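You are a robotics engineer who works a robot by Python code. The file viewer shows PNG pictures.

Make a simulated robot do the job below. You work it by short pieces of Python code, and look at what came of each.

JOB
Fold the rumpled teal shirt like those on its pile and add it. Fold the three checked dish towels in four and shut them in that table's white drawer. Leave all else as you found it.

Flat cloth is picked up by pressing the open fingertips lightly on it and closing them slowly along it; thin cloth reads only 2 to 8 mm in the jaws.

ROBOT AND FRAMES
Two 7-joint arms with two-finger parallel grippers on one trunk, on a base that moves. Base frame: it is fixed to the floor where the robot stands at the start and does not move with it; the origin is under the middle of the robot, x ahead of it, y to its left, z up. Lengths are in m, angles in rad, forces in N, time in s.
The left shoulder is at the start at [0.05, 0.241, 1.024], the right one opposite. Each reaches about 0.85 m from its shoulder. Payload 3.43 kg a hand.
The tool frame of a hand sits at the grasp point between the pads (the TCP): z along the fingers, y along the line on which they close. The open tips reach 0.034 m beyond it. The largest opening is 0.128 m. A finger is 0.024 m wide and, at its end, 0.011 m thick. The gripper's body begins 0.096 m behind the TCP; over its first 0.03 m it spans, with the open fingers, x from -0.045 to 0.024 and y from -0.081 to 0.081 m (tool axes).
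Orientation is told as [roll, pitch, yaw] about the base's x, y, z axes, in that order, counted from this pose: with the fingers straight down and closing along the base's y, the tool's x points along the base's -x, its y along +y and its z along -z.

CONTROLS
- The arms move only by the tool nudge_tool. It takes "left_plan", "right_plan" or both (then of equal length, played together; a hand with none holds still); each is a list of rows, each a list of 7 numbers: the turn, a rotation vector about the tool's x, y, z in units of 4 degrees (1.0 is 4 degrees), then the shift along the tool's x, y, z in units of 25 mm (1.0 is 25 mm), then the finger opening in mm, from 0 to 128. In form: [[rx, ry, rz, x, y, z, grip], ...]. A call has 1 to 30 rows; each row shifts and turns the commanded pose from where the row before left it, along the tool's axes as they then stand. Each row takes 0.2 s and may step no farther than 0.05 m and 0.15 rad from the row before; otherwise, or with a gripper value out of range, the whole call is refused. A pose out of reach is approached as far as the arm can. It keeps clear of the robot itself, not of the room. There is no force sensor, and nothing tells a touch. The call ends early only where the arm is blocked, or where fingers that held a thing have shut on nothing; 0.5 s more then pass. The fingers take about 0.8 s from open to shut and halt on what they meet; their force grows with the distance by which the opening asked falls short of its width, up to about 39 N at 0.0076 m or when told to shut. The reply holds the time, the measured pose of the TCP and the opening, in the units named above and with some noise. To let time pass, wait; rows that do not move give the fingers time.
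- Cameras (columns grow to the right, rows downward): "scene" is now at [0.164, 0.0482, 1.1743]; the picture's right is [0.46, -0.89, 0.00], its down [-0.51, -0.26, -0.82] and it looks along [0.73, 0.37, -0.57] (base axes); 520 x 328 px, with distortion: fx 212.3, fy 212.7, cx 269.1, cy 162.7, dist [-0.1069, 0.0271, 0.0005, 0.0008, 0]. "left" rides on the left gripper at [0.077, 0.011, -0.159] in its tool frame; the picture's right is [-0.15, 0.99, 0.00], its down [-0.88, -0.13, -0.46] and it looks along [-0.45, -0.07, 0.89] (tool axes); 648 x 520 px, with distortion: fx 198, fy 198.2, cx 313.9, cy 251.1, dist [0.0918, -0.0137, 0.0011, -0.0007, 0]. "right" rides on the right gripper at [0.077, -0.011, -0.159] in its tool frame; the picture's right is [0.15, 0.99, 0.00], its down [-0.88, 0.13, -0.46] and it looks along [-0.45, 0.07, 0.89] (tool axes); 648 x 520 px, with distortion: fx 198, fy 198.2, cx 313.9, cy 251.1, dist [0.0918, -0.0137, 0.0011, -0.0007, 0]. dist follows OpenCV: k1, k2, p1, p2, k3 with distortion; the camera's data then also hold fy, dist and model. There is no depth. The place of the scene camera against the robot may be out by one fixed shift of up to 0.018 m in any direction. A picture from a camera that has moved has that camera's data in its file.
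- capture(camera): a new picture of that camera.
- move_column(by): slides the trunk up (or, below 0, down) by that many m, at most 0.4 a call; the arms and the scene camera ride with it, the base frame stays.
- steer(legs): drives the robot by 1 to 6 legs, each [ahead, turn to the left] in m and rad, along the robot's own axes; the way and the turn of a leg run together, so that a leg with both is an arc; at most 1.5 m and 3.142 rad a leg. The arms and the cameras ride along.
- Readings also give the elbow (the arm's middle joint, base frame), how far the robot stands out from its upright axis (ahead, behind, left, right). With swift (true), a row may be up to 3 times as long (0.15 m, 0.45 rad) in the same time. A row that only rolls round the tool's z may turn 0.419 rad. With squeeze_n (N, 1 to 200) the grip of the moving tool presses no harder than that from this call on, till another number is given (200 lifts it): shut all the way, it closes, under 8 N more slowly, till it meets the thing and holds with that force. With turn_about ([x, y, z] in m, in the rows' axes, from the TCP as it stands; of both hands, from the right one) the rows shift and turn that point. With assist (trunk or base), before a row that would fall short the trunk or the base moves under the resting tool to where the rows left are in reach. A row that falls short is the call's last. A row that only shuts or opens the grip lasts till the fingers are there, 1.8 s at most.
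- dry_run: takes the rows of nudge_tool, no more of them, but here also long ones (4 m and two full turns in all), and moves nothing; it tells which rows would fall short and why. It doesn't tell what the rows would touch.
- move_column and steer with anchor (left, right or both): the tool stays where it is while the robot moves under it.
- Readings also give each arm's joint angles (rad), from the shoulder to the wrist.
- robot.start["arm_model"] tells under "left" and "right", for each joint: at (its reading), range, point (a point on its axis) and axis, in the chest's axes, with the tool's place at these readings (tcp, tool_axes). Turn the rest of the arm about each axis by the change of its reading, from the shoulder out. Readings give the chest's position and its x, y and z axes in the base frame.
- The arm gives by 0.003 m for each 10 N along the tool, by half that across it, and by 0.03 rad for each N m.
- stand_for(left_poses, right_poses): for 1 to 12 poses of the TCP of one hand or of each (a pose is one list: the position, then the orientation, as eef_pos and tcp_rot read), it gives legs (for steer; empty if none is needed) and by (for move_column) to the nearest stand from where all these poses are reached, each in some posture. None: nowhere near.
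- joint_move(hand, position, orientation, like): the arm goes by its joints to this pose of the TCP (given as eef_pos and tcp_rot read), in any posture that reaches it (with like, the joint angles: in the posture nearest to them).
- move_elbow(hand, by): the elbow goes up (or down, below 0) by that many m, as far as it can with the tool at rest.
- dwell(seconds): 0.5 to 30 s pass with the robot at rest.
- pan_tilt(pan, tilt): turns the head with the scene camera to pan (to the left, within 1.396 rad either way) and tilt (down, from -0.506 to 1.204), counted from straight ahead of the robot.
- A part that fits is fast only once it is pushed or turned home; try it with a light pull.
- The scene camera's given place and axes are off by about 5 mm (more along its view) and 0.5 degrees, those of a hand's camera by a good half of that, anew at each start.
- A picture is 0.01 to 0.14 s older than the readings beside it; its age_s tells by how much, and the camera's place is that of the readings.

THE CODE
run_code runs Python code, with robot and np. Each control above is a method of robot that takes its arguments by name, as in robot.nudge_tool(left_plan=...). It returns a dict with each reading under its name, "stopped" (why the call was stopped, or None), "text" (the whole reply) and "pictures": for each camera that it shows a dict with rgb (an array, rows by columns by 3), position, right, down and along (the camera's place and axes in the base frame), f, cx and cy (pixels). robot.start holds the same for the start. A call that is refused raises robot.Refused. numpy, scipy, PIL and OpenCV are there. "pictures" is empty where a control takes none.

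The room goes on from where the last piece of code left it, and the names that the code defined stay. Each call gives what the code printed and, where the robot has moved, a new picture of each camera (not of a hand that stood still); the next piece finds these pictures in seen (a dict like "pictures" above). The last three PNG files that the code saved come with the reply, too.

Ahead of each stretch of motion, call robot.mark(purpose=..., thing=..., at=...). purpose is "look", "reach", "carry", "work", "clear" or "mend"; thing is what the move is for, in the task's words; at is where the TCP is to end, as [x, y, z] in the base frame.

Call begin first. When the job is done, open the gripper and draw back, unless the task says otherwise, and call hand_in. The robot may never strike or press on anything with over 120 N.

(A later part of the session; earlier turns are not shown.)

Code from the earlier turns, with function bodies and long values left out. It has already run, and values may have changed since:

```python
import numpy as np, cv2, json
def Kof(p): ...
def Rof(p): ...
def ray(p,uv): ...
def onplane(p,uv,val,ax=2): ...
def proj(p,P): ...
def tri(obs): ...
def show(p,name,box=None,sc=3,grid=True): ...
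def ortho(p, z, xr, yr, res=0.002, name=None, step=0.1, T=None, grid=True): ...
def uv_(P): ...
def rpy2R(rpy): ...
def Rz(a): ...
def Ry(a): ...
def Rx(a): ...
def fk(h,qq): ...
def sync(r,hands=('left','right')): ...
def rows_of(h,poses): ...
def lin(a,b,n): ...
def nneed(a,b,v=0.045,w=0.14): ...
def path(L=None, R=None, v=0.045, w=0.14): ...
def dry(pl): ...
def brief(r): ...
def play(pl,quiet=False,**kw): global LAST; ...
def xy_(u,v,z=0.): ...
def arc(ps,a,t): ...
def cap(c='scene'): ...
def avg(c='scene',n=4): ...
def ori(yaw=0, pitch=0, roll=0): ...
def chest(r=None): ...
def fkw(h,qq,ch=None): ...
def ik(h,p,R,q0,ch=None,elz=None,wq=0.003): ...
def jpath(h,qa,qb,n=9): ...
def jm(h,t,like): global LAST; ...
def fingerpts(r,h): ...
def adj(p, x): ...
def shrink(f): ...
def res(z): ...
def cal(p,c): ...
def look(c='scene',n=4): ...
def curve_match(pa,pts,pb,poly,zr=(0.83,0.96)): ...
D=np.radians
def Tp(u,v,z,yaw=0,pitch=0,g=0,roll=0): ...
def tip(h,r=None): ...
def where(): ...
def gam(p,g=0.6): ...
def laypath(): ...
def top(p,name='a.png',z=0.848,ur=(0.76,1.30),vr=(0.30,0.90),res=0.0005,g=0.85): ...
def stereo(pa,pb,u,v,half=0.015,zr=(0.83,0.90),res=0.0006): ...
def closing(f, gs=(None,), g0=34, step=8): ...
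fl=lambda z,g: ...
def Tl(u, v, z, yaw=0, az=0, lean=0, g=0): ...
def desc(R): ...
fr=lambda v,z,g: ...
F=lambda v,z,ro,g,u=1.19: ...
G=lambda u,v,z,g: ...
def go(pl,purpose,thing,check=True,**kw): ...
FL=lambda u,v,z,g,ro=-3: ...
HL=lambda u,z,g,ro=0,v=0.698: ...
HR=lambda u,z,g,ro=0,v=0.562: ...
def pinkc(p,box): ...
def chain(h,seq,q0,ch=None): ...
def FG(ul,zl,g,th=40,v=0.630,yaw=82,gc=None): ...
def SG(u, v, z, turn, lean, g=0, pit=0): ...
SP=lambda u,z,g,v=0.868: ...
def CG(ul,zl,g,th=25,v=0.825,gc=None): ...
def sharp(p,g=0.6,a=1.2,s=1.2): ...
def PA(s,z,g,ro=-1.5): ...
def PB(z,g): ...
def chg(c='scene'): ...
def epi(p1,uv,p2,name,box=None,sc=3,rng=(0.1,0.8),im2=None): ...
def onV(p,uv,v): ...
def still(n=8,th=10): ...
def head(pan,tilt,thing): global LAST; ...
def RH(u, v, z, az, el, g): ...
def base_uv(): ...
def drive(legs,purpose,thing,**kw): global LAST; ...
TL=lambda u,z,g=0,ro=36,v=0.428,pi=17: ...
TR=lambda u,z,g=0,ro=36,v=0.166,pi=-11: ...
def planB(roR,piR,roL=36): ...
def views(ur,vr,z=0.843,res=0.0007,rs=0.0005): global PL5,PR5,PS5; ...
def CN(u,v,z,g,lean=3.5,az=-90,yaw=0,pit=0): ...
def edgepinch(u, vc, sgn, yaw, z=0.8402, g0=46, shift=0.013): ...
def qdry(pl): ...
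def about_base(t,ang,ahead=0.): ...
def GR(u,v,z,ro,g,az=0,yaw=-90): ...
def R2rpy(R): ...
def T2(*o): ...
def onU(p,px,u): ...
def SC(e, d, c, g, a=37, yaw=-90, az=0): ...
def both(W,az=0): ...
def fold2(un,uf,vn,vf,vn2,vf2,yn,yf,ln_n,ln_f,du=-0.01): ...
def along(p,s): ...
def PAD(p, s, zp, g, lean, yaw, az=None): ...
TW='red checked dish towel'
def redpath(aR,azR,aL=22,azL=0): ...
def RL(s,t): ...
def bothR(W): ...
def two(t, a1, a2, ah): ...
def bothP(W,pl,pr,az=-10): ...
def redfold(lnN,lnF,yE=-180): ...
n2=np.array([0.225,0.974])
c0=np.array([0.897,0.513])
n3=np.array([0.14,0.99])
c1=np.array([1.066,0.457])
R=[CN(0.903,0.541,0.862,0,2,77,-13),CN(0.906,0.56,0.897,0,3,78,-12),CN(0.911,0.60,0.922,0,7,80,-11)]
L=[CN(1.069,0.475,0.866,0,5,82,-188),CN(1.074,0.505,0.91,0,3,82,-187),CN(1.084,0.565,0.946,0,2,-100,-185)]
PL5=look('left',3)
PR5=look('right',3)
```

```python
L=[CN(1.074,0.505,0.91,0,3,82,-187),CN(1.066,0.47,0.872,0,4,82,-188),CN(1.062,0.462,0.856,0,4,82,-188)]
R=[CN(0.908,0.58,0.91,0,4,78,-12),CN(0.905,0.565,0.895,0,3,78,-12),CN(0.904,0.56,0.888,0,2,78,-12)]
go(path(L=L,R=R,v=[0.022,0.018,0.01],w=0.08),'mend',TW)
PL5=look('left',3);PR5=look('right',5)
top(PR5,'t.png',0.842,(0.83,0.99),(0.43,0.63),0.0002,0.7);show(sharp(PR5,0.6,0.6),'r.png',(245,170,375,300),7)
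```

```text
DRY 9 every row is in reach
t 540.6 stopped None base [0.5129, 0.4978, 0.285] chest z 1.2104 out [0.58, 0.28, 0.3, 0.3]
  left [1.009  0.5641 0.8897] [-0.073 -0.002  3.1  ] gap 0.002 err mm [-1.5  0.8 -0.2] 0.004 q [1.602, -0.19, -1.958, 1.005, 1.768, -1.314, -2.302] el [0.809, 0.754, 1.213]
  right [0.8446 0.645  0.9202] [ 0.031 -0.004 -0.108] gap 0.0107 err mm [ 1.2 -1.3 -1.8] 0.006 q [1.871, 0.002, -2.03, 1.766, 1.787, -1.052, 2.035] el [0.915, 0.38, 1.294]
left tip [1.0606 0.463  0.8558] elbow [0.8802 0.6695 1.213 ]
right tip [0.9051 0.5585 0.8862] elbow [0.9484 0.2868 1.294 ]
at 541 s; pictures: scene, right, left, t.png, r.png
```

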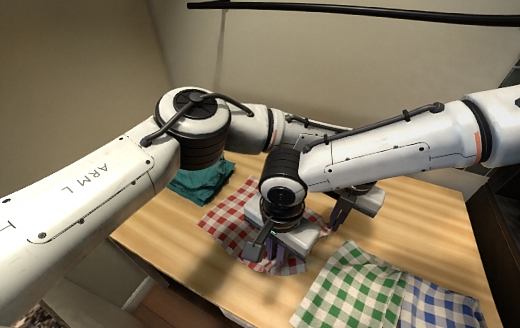

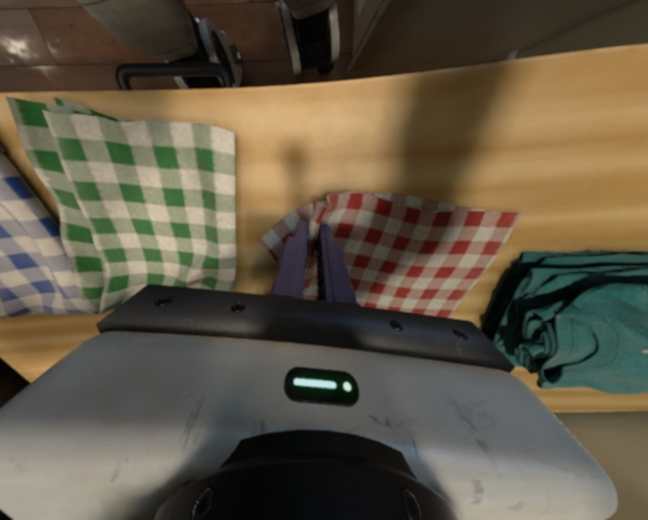

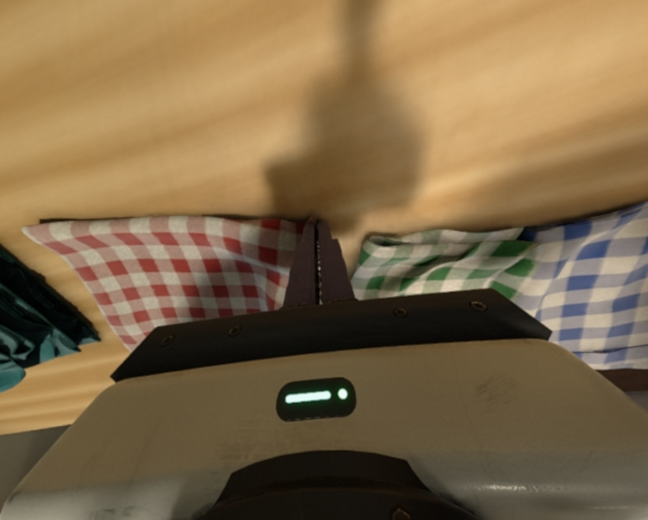

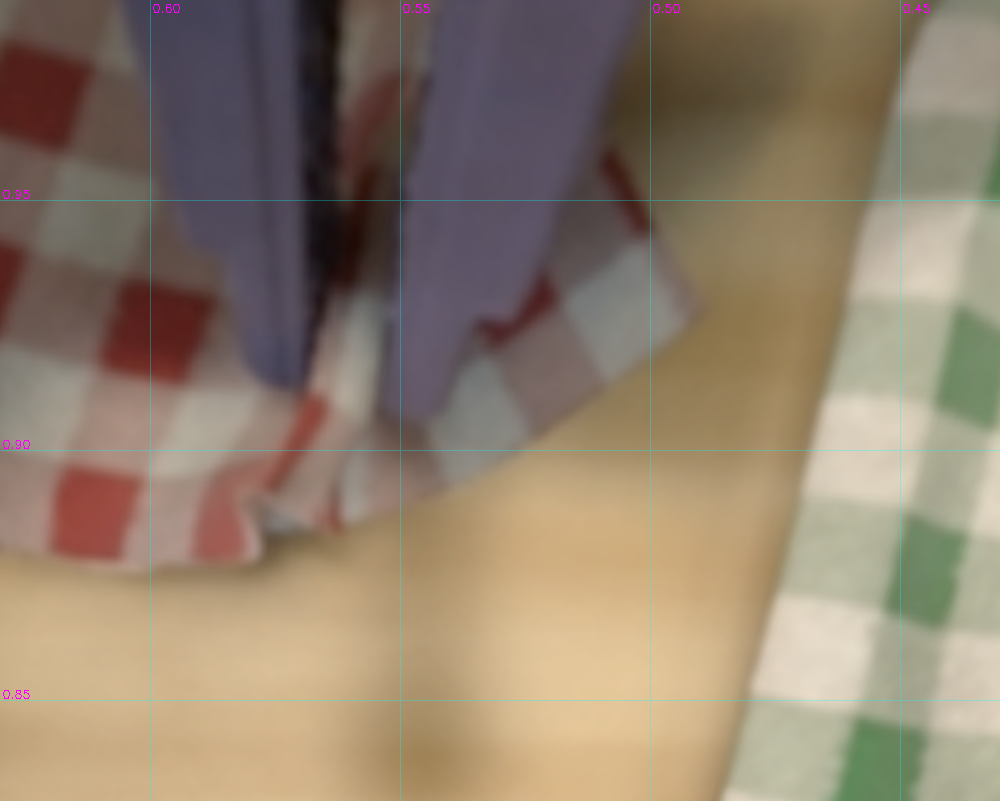

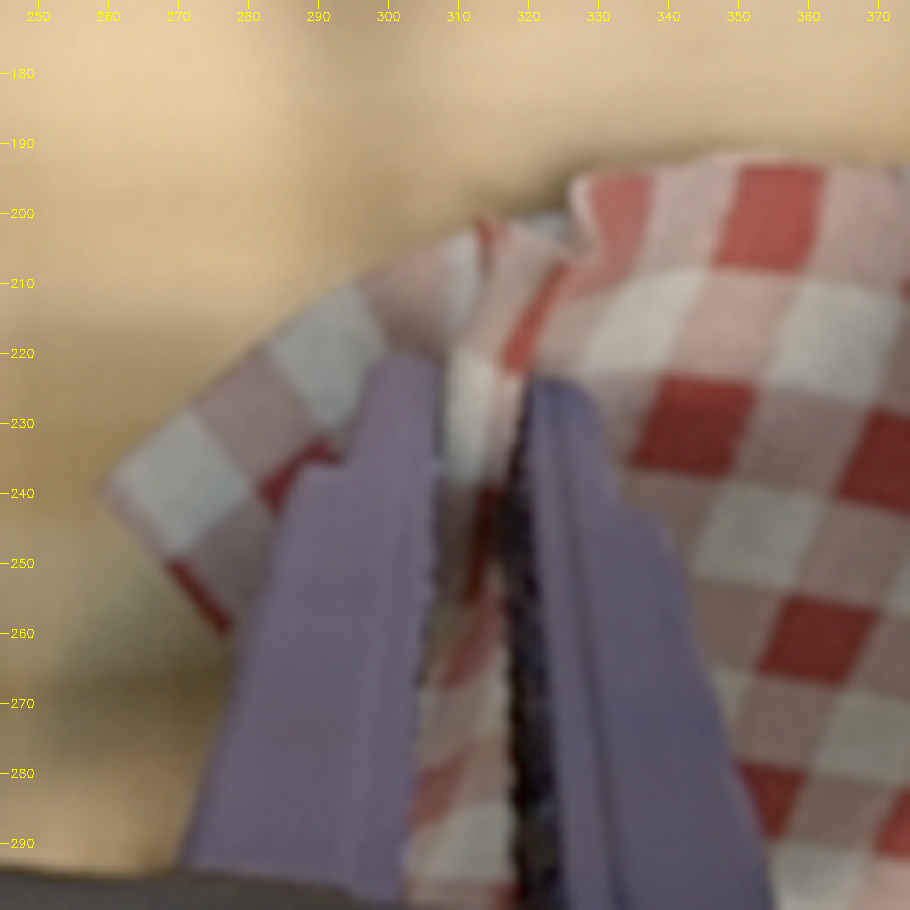

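```python
yw=30;hh=np.array([-np.sin(D(yw)),np.cos(D(yw))]);pi_=np.array([0.913,0.560])
def OP(g,z,lean): return CN(*(pi_-hh*g/2000),z,g,lean,yw-90,yw)
R=[CN(0.908,0.558,0.875,0,0,-60,10),OP(10,0.853,3)[:2]+(0,),OP(22,0.852,5),OP(38,0.852,5),OP(54,0.852,4)]
L=[CN(1.068,0.49,0.885,0,4,82,-188),CN(1.073,0.505,0.90,0,4,82,-188),None,None,None]
go(path(L=L,R=R,v=[0.018,0.015,0.012,0.012,0.012],w=0.12),'mend',TW)
PR5=look('right',5)
top(PR5,'t.png',0.842,(0.85,1.01),(0.44,0.64),0.0002,0.7);show(sharp(PR5,0.6,0.6),'r.png',(245,170,375,300),7)
```

```text
DRY 10 right hand would fall short: row 1 (row 1: the arm would meet the other arm; short by 0.002 m and 0.052 rad; another posture of the arm reaches the last pose; with assist the robot looks for a place from which the rows are in reach)
Traceback (most recent call last):
  File "code216", line 5, in <module>
    go(path(L=L,R=R,v=[0.018,0.015,0.012,0.012,0.012],w=0.12),'mend',TW)
    ~~^^^^^^^^^^^^^^^^^^^^^^^^^^^^^^^^^^^^^^^^^^^^^^^^^^^^^^^^^^^^^^^^^^
  File "code62", line 5, in go
    if 'every row' not in d['text']: raise RuntimeError('dry run failed; nothing moved')
                                     ^^^^^^^^^^^^^^^^^^^^^^^^^^^^^^^^^^^^^^^^^^^^^^^^^^^
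RuntimeError: dry run failed; nothing moved
at 541 s; pictures: scene
```

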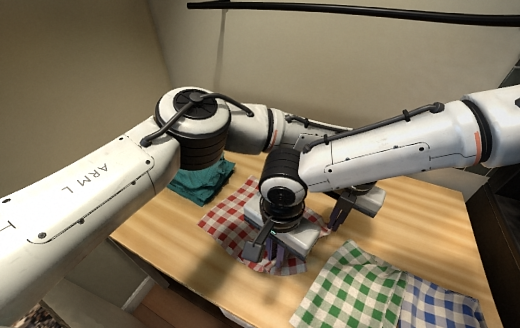

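```python
go(path(L=[CN(1.068,0.49,0.885,0,4,82,-188),CN(1.074,0.507,0.903,0,4,82,-186)],v=0.018),'mend',TW)
R=[CN(0.908,0.558,0.875,0,0,-60,10),OP(10,0.853,3)[:2]+(0,),OP(22,0.852,5),OP(38,0.852,5),OP(54,0.852,4)]
go(path(R=R,v=[0.018,0.015,0.012,0.012,0.012],w=0.12),'mend',TW)
PR5=look('right',5)
top(PR5,'t.png',0.842,(0.85,1.01),(0.44,0.64),0.0002,0.7);show(sharp(PR5,0.6,0.6),'r.png',(245,170,375,300),7)
```

```text
DRY 5 every row is in reach
t 542.1 stopped None base [0.5129, 0.4978, 0.285] chest z 1.2123 out [0.6, 0.28, 0.3, 0.3]
  left [1.0181 0.6089 0.9366] [-0.072  0.005  3.138] gap 0.002 err mm [ 0.2 -0.4 -0.3] 0.004 q [1.696, -0.066, -1.929, 1.094, 1.805, -1.36, -2.316] el [0.803, 0.791, 1.244]
  right [0.8434 0.6467 0.9211] [ 0.035  0.    -0.108] gap 0.0107 err mm [-0.   0.4 -0.9] 0.001 q [1.868, 0.0, -2.03, 1.765, 1.787, -1.047, 2.033] el [0.915, 0.381, 1.294]
left tip [1.0742 0.5066 0.9027] elbow [0.878  0.7069 1.244 ]
right tip [0.904  0.5604 0.8871] elbow [0.9485 0.2877 1.294 ]
DRY 10 every row is in reach
t 544.7 stopped None base [0.5129, 0.4978, 0.285] chest z 1.2126 out [0.6, 0.28, 0.3, 0.3]
  left [1.018  0.6089 0.9368] [-0.072  0.005  3.138] gap 0.002 err mm [ 0.1 -0.4 -0.1] 0.004 q [1.696, -0.066, -1.929, 1.094, 1.803, -1.36, -2.316] el [0.803, 0.791, 1.244]
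  right [0.8662 0.6286 0.8854] [-0.07   0.002  0.628] gap 0.0542 err mm [-0.7  0.2 -0.5] 0.005 q [1.77, -0.01, -2.066, 1.688, 1.71, -1.127, 1.271] el [0.92, 0.386, 1.264]
left tip [1.0741 0.5066 0.9029] elbow [0.878  0.7069 1.244 ]
right tip [0.9258 0.5369 0.8515] elbow [0.9539 0.2922 1.264 ]
at 545 s; pictures: scene, right, left, t.png, r.png
```

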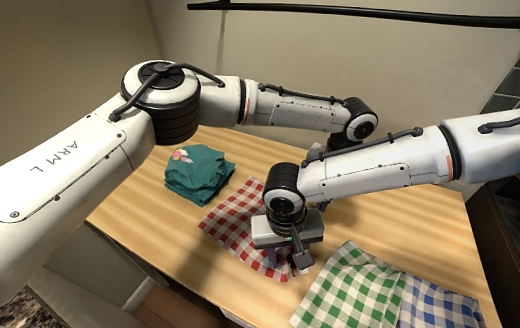

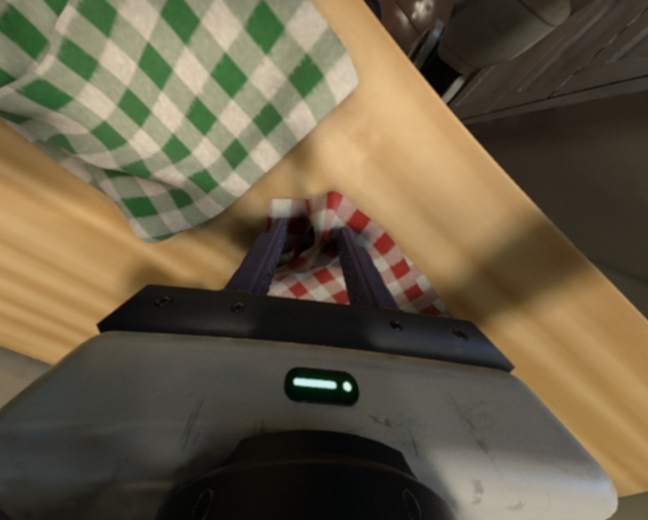

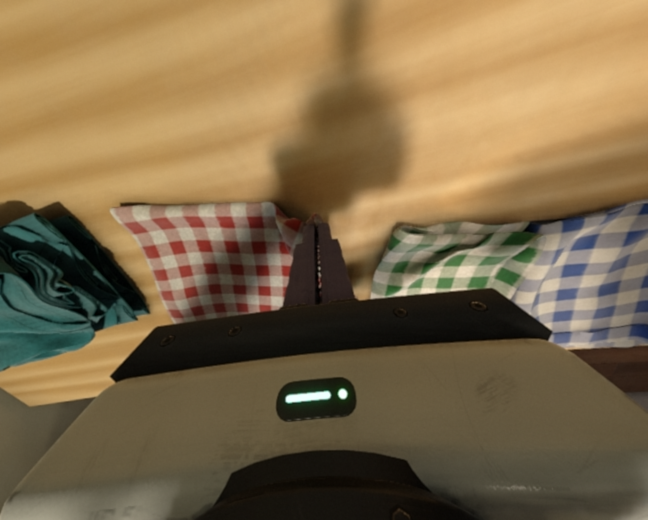

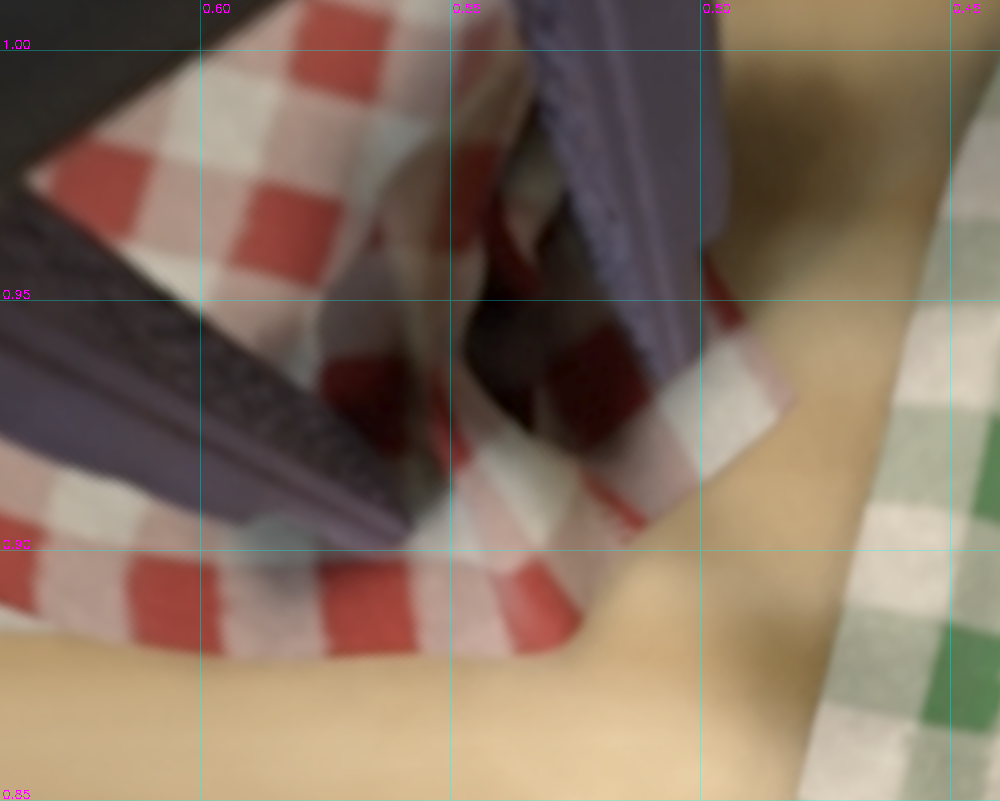

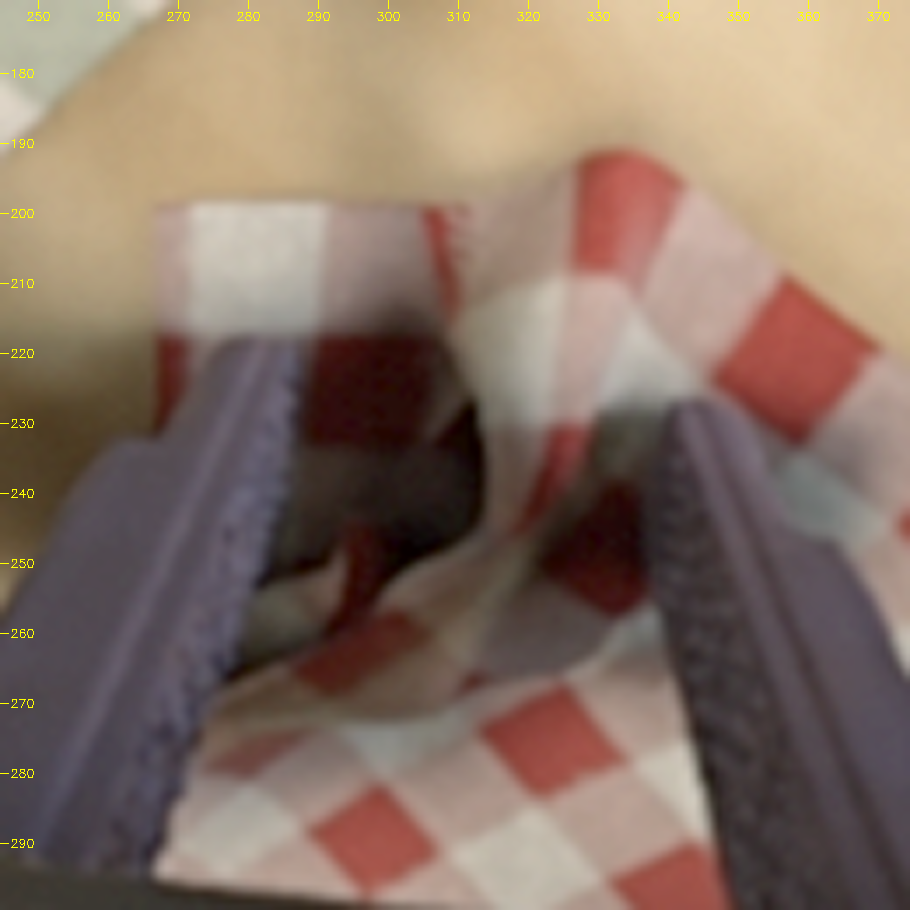

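```python
ee=np.array([np.cos(D(yw)),np.sin(D(yw))]);c0=pi_-hh*0.027-hh*0.004-ee*0.006
R=[CN(*c0,0.847,54,0,yw+90,yw),CN(*c0,0.8385,54,0.9,yw+90,yw),CN(*c0,0.8385,54,0.9,yw+90,yw)]
for g in (48,42,36,30,24,18,12,0):
    R.append(CN(*(c0+hh*0.024*(54-g)/54),0.8385,g,min(2,0.9*65/(g+11)),yw+90,yw))
R.append(R[-1])
go(path(R=R,v=0.009),'mend',TW)
PR5=look('right',5)
show(sharp(PR5,0.6,0.6),'r.png',(245,170,375,300),7);print(c0+hh*0.024)
```

```text
DRY 13 every row is in reach
t 547.6 stopped None base [0.5129, 0.4978, 0.285] chest z 1.2125 out [0.6, 0.28, 0.3, 0.3]
  left [1.0162 0.6091 0.9357] [-0.075  0.     3.136] gap 0.002 err mm [-1.7 -0.2 -1.2] 0.006 q [1.695, -0.066, -1.929, 1.094, 1.805, -1.363, -2.316] el [0.804, 0.791, 1.243]
  right [0.8551 0.6373 0.8762] [ 0.03  -0.007  0.618] gap 0.0038 err mm [ 2.7 -0.9  3.7] 0.010 q [1.737, 0.026, -2.063, 1.717, 1.684, -1.038, 1.283] el [0.925, 0.375, 1.254]
left tip [1.0722 0.5071 0.9018] elbow [0.879  0.7068 1.243 ]
right tip [0.9142 0.5498 0.8422] elbow [0.9578 0.2808 1.254 ]
[0.9113 0.5509]
at 548 s; pictures: scene, right, r.png
```

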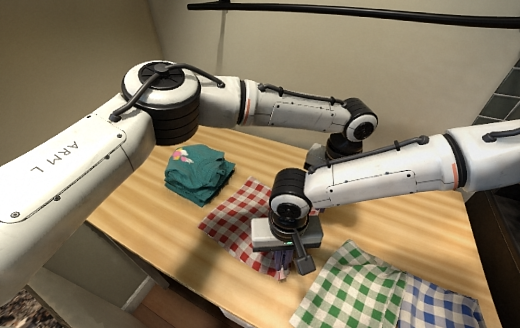

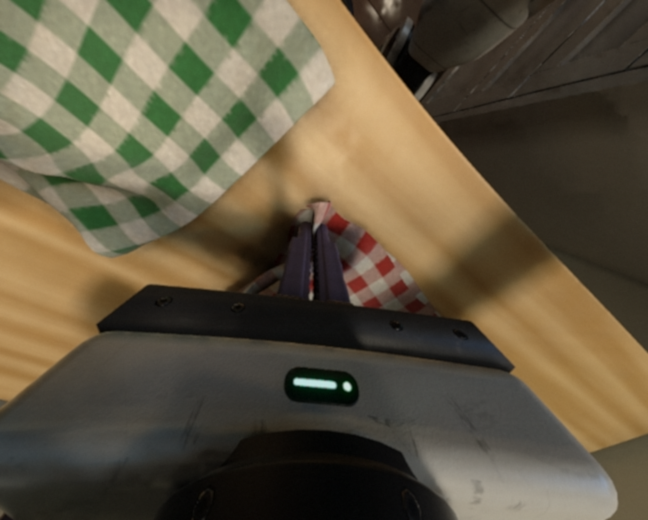

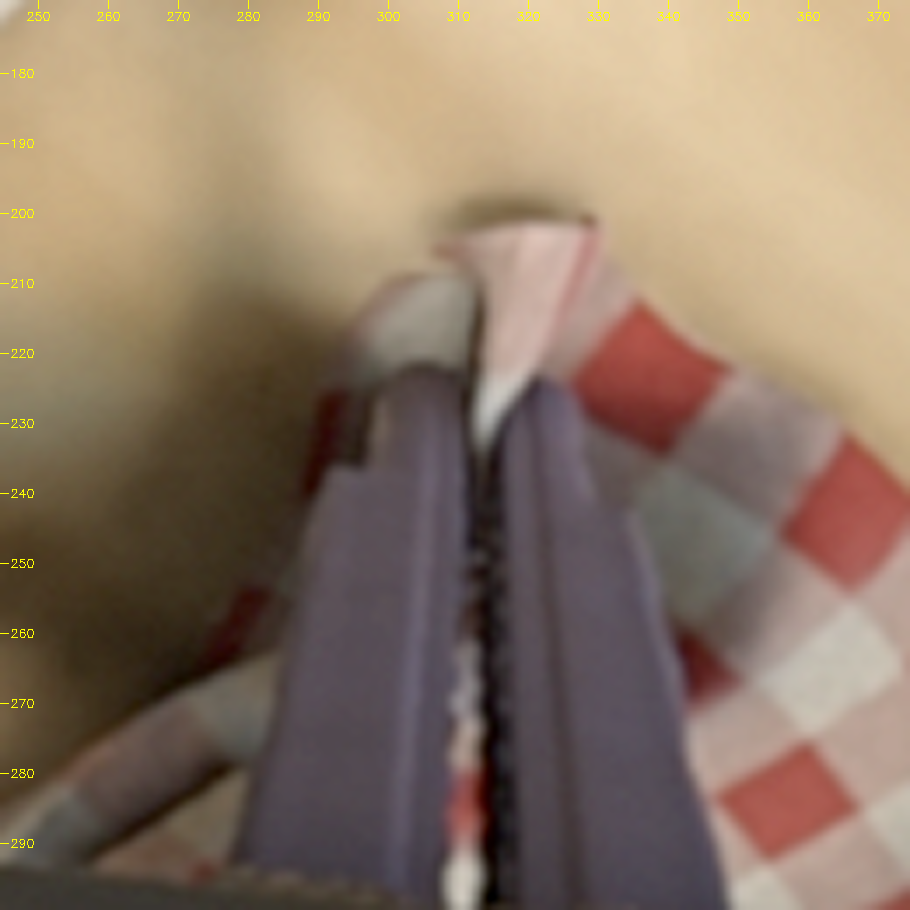

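```python
R=[CN(0.915,0.555,0.865,0,2,110,24),CN(0.915,0.575,0.90,0,3,95,8)]
L=[CN(1.072,0.512,0.906,0,4,82,-186),CN(1.075,0.535,0.925,0,2,82,-186)]
go(path(L=L,R=R,v=[0.012,0.016],w=0.1),'work',TW)
PL5=look('left',3);PR5=look('right',3);PS5=look('scene',3)
show(sharp(PR5,0.6,0.6),'r.png',(225,160,405,300),6);show(sharp(PL5,0.6,0.6),'l.png',(205,170,385,310),6);show(sharp(PS5,0.7,0.8),'s.png',(190,160,330,290),7)
```

```text
DRY 6 every row is in reach
t 549.2 stopped None base [0.5129, 0.4978, 0.285] chest z 1.2128 out [0.61, 0.28, 0.31, 0.3]
  left [1.0163 0.6383 0.9588] [-0.033  0.003  3.136] gap 0.002 err mm [ 0.1 -0.2 -0.2] 0.003 q [1.73, 0.047, -1.892, 1.176, 1.817, -1.368, -2.351] el [0.795, 0.825, 1.256]
  right [0.8528 0.6618 0.9341] [ 0.051 -0.003  0.243] gap 0.0035 err mm [-0.6  0.1  0.1] 0.004 q [1.841, 0.005, -1.976, 1.696, 1.805, -1.098, 1.627] el [0.917, 0.381, 1.288]
left tip [1.0752 0.5348 0.9248] elbow [0.8734 0.7415 1.256 ]
right tip [0.9145 0.5751 0.9001] elbow [0.9505 0.2875 1.288 ]
at 549 s; pictures: scene, right, left, r.png, l.png, s.png
```

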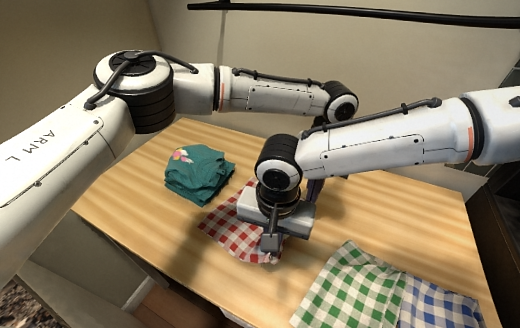

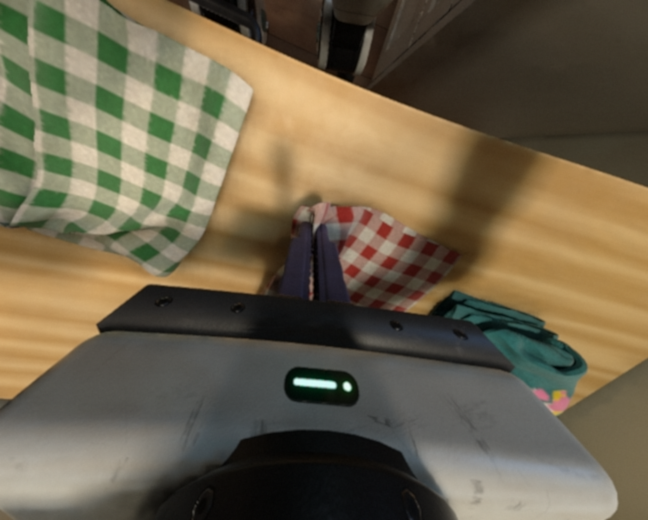

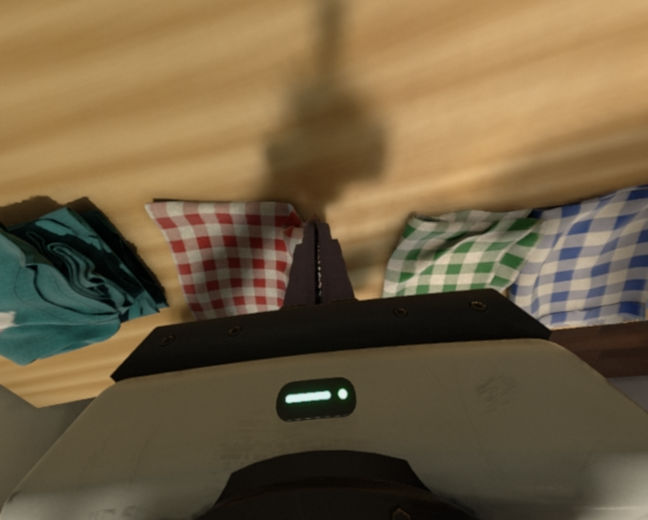

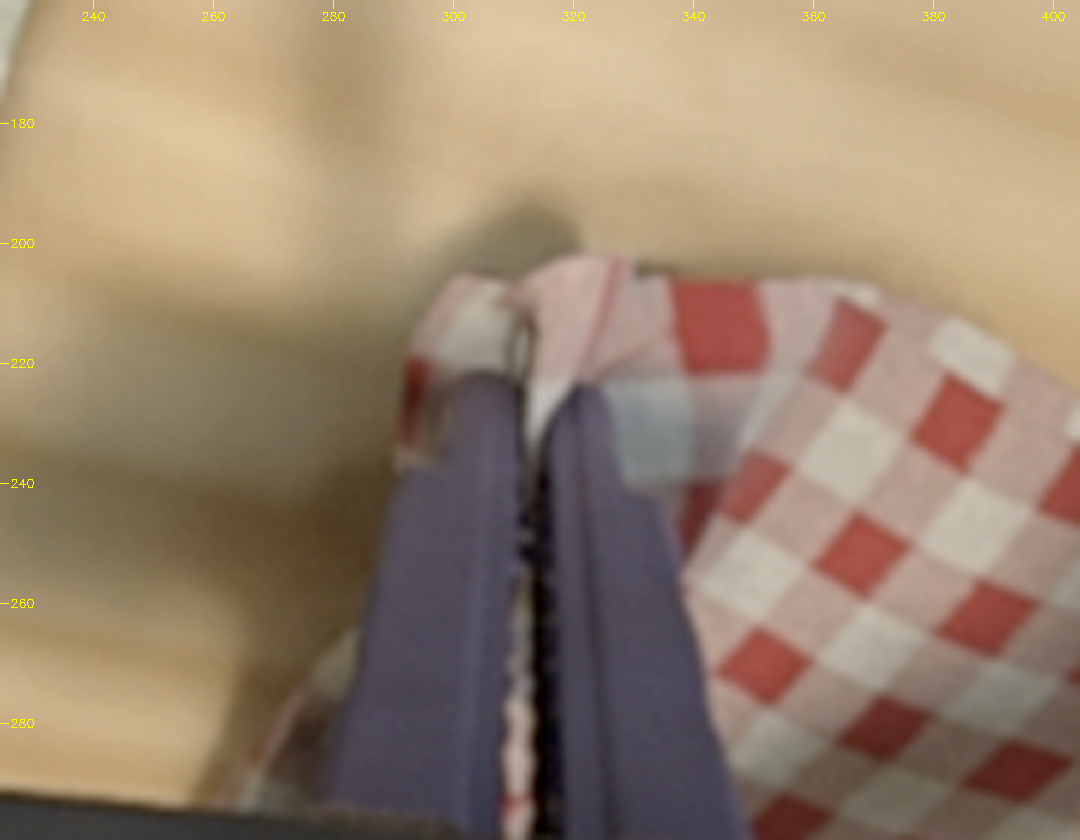

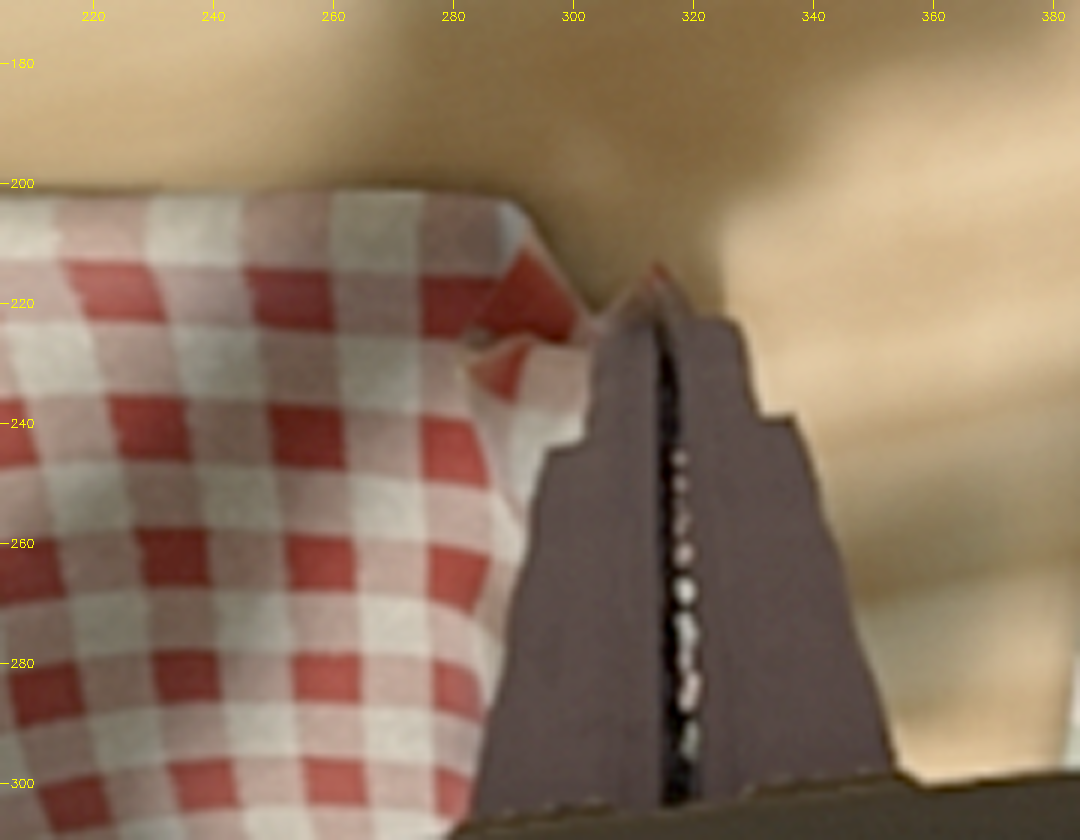

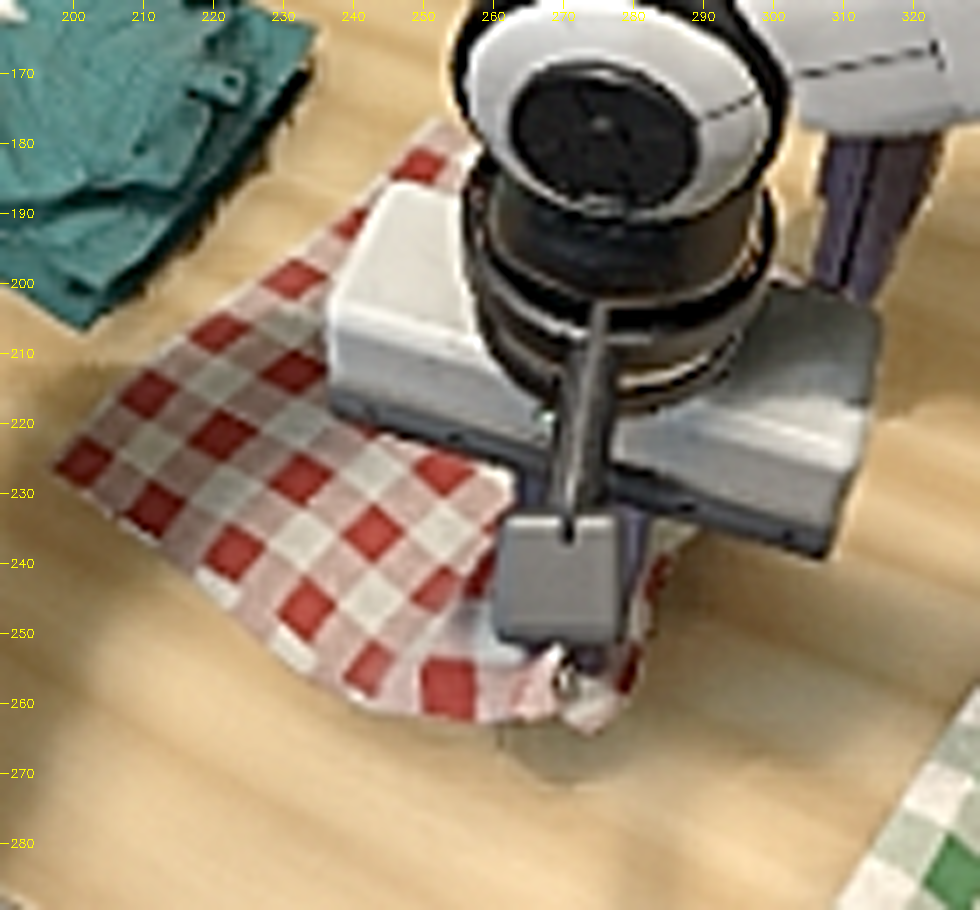

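```python
R=[CN(0.92,0.62,0.922,0,7,85,-3),CN(0.928,0.675,0.917,0,11,80,-9),CN(0.933,0.715,0.89,0,14,80,-10),CN(0.935,0.73,0.866,0,15,80,-10)]
L=[CN(1.086,0.585,0.948,0,3,-100,-184),CN(1.096,0.645,0.94,0,9,-100,-182),CN(1.101,0.688,0.905,0,14,-100,-180),CN(1.103,0.703,0.875,0,15,-100,-180)]
go(path(L=L,R=R,v=[0.02,0.022,0.02,0.012],w=0.1),'work',TW)
PL5=look('left',4);PR5=look('right',4)
show(sharp(PR5,0.6,0.6),'r.png',(225,170,405,300),6);show(sharp(PL5,0.6,0.6),'l.png',(225,170,405,310),6)
```

```text
DRY 12 every row is in reach
t 552.2 stopped None base [0.5129, 0.4978, 0.285] chest z 1.2111 out [0.69, 0.28, 0.42, 0.3]
  left [1.0282 0.8183 0.9073] [ 0.253 -0.04  -3.046] gap 0.002 err mm [ 0.2 -0.1 -0.5] 0.007 q [1.548, 0.44, -1.817, 0.993, 1.955, -1.304, -2.845] el [0.743, 0.934, 1.2]
  right [0.8568 0.8114 0.8981] [ 0.26   0.002 -0.077] gap 0.0035 err mm [ 0.   0.5 -0.7] 0.004 q [1.662, -0.314, -1.977, 1.197, 1.752, -0.951, 1.84] el [0.878, 0.47, 1.229]
left tip [1.1034 0.7031 0.8744] elbow [0.8325 0.8552 1.2   ]
right tip [0.935  0.7304 0.8652] elbow [0.9205 0.38   1.229 ]
at 556 s; pictures: scene, right, left, r.png, l.png
```

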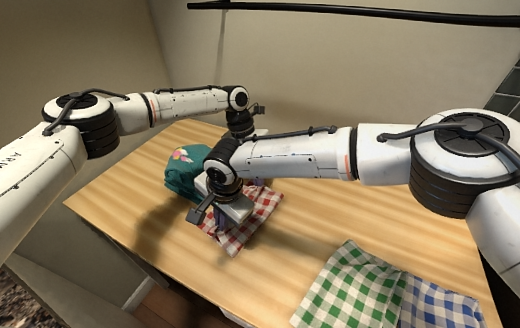

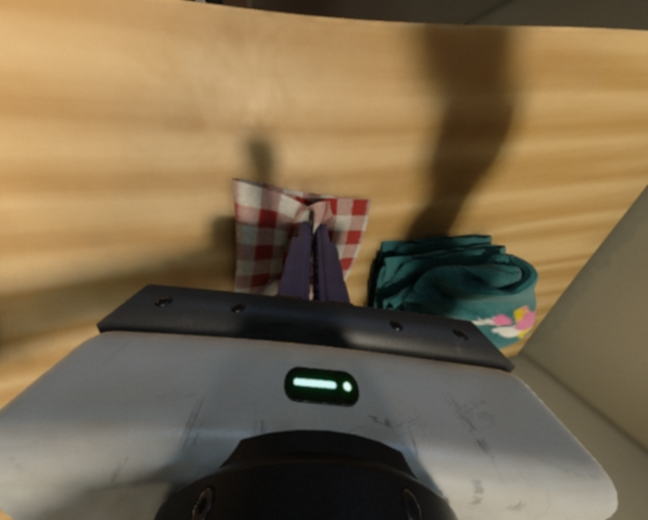

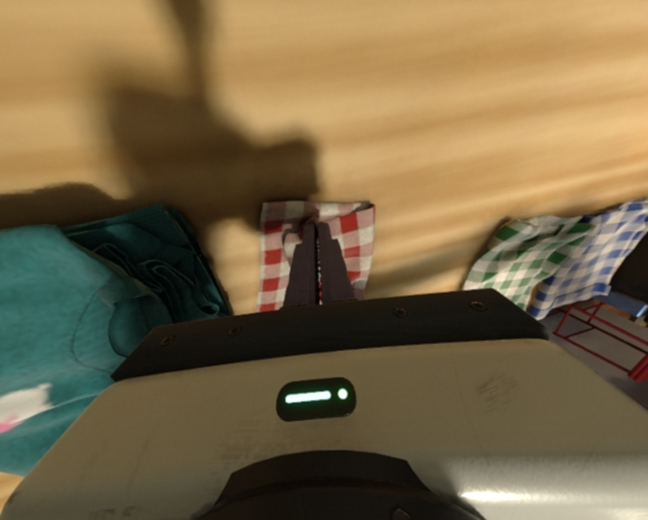

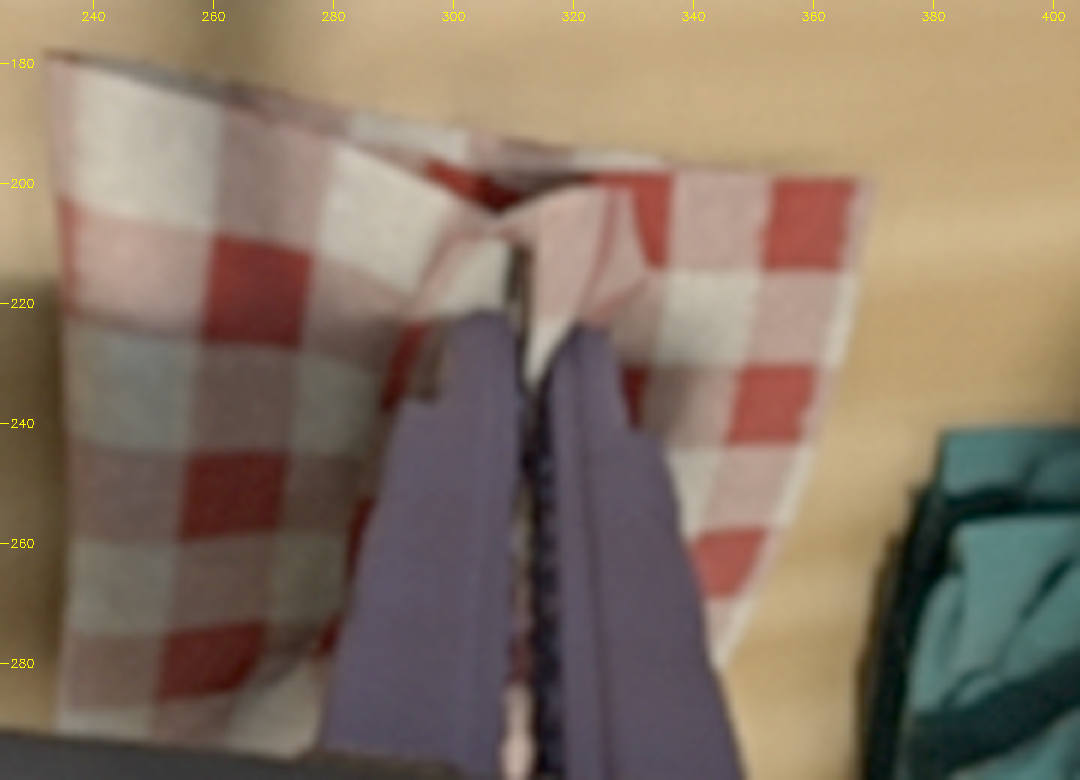

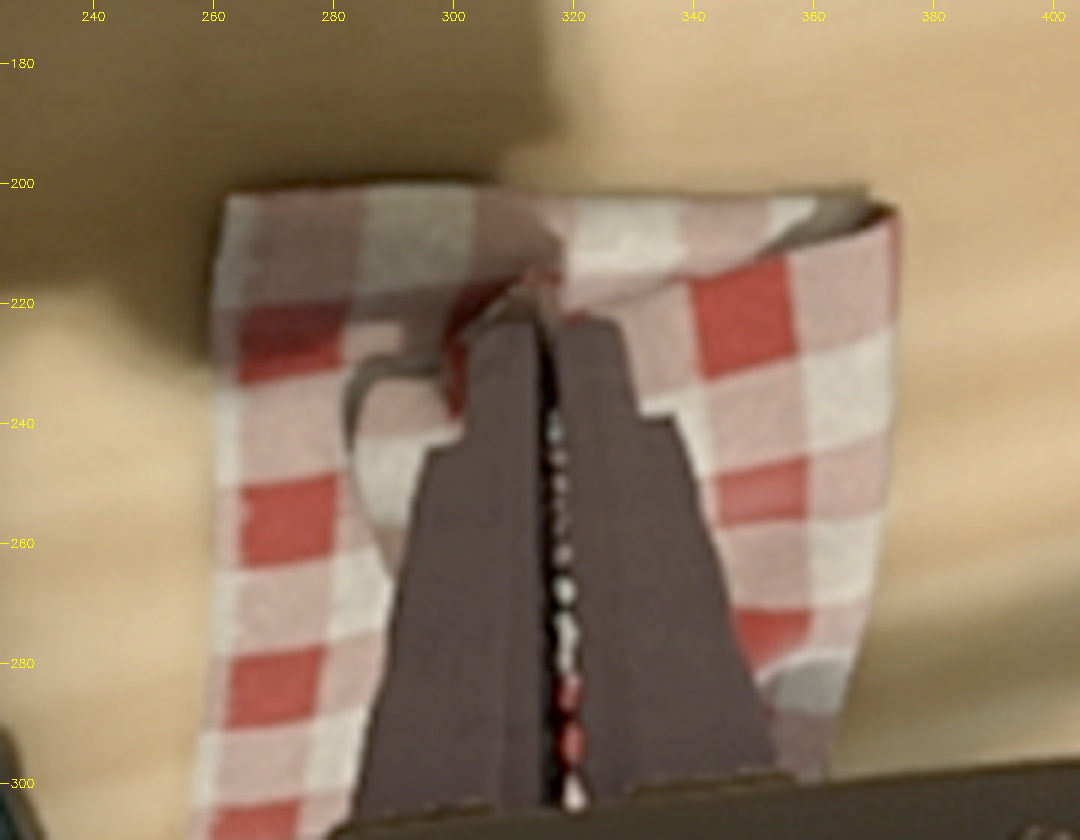

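```python
R=[CN(0.931,0.705,0.895,0,12,80,-10),CN(0.924,0.66,0.917,0,8,80,-9),CN(0.929,0.695,0.895,0,11,80,-10),CN(0.931,0.709,0.868,0,12,80,-10)]
L=[CN(1.098,0.665,0.915,0,15,-100,-180),CN(1.088,0.595,0.95,0,12,-100,-182),CN(1.094,0.65,0.92,0,18,-100,-181),CN(1.097,0.668,0.882,0,20,-100,-180)]
go(path(L=L,R=R,v=[0.02,0.022,0.02,0.014],w=0.1),'work',TW)
PL5=look('left',4);PR5=look('right',4)
show(sharp(PR5,0.6,0.6),'r.png',(225,170,405,300),6);show(sharp(PL5,0.6,0.6),'l.png',(215,170,395,310),6)
```

```text
DRY 15 every row is in reach
t 563.0 stopped None base [0.5129, 0.4978, 0.285] chest z 1.2142 out [0.69, 0.28, 0.42, 0.3]
  left [1.0252 0.7857 0.914 ] [ 0.342 -0.056 -3.051] gap 0.002 err mm [-0.5 -0.1  0.1] 0.004 q [1.527, 0.436, -1.775, 1.023, 2.004, -1.292, -2.829] el [0.744, 0.933, 1.197]
  right [0.8549 0.7918 0.9009] [ 0.211  0.    -0.072] gap 0.0035 err mm [-0.1  0.4 -0.4] 0.003 q [1.66, -0.279, -1.957, 1.251, 1.73, -1.009, 1.855] el [0.884, 0.461, 1.233]
left tip [1.0966 0.668  0.882 ] elbow [0.8334 0.8541 1.197 ]
right tip [0.9309 0.7095 0.8677] elbow [0.9256 0.3704 1.233 ]
at 567 s; pictures: scene, right, left, r.png, l.png
```

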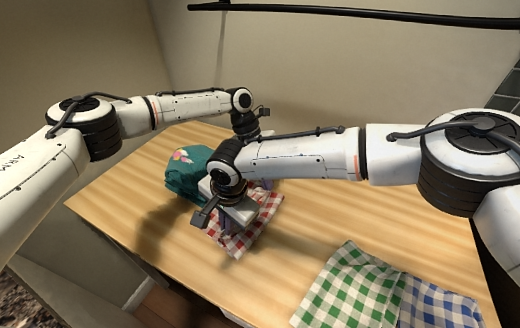

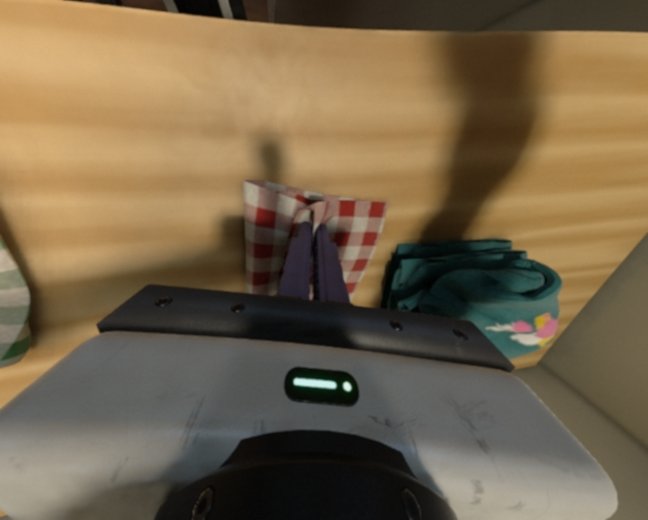

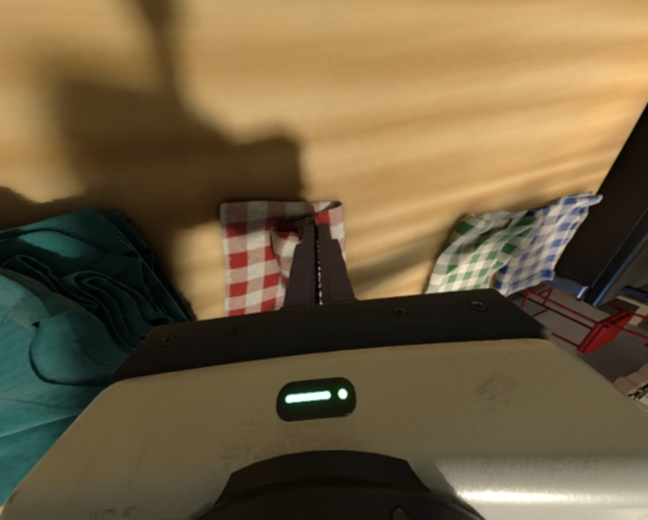

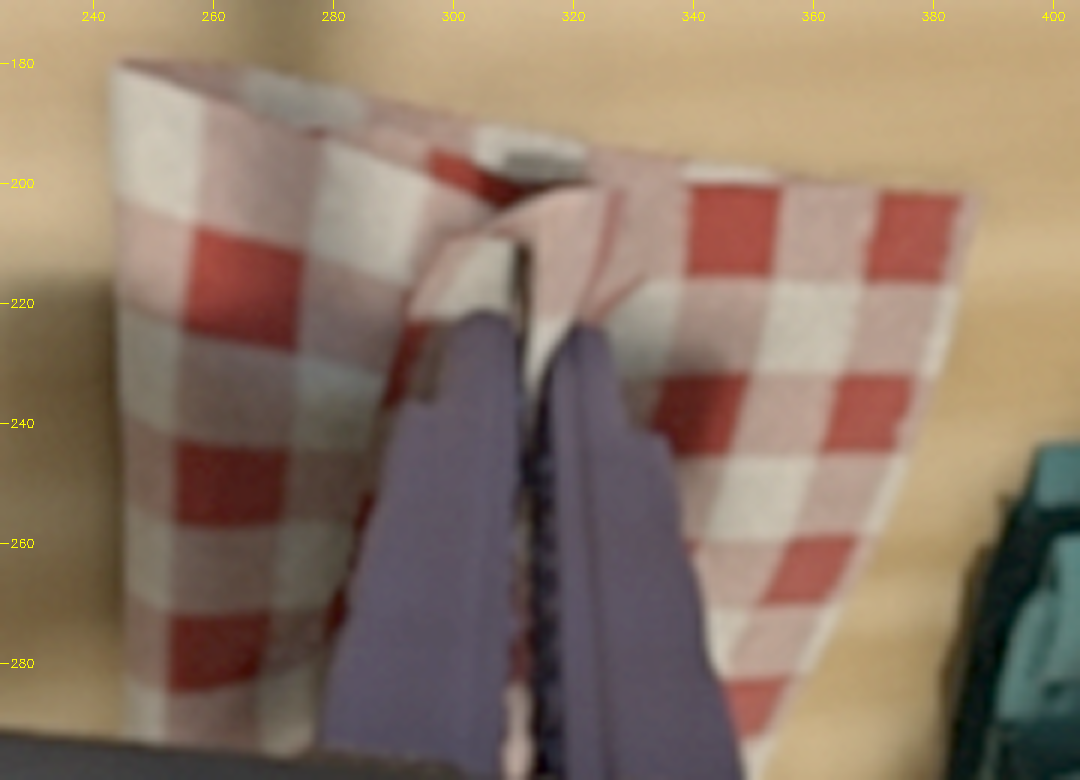

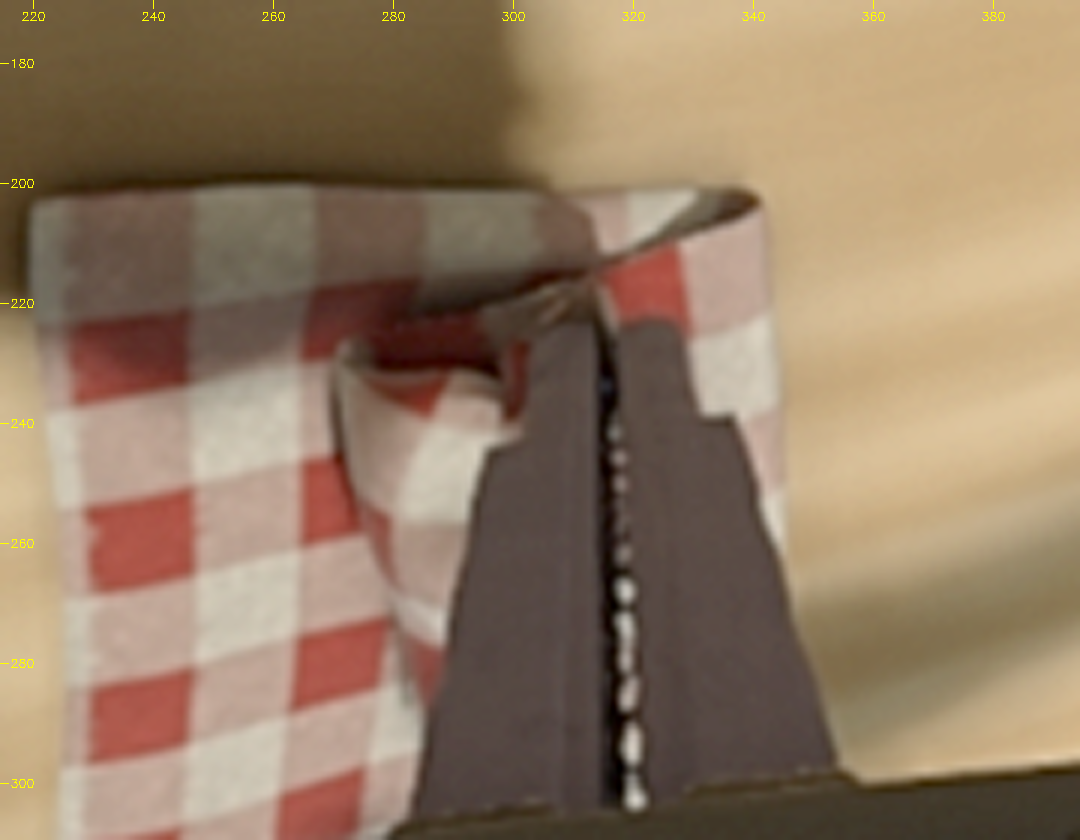

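```python
n4=np.array([0.174,0.985])
def PAD2(p,s,zp,g,lean,yaw):
    a=D(lean);q=np.array(p)+n4*(s+g/2000*np.cos(a))
    return CN(q[0],q[1],zp+g/2000*np.sin(a),g,abs(lean),80 if lean>=0 else -100,yaw)
pf=(1.097,0.667);pn=(0.931,0.707)
L=[PAD2(pf,0,0.886,18,-12,-180),PAD2(pf,0,0.884,38,-2,-182),PAD2(pf,0.0,0.88,50,5,-184)]
R=[PAD2(pn,0,0.869,18,12,-10),PAD2(pn,0,0.87,38,12,-10),PAD2(pn,-0.002,0.872,50,12,-10)]
go(path(L=L,R=R,v=0.012,w=0.1),'work',TW)
PL5=look('left',4);PR5=look('right',4)
show(sharp(PR5,0.6,0.6),'r.png',(205,170,385,300),6);show(sharp(PL5,0.6,0.6),'l.png',(235,170,415,310),6)
```

```text
DRY 6 every row is in reach
t 572.5 stopped None base [0.5129, 0.4978, 0.285] chest z 1.2127 out [0.66, 0.28, 0.39, 0.3]
  left [1.0273 0.7954 0.9158] [-0.091  0.009 -3.114] gap 0.0502 err mm [ 0.7  0.3 -0.2] 0.005 q [1.667, 0.305, -1.967, 1.161, 1.724, -1.316, -2.571] el [0.766, 0.9, 1.234]
  right [0.8567 0.8123 0.9105] [ 0.208  0.003 -0.073] gap 0.0496 err mm [-0.2  0.5  0. ] 0.004 q [1.429, -0.295, -1.648, 1.133, 1.419, -1.279, 1.803] el [0.878, 0.466, 1.17]
left tip [1.1021 0.6919 0.8819] elbow [0.852 0.819 1.234]
right tip [0.9346 0.7296 0.8772] elbow [0.9201 0.376  1.17  ]
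at 572 s; pictures: scene, right, left, r.png, l.png
```

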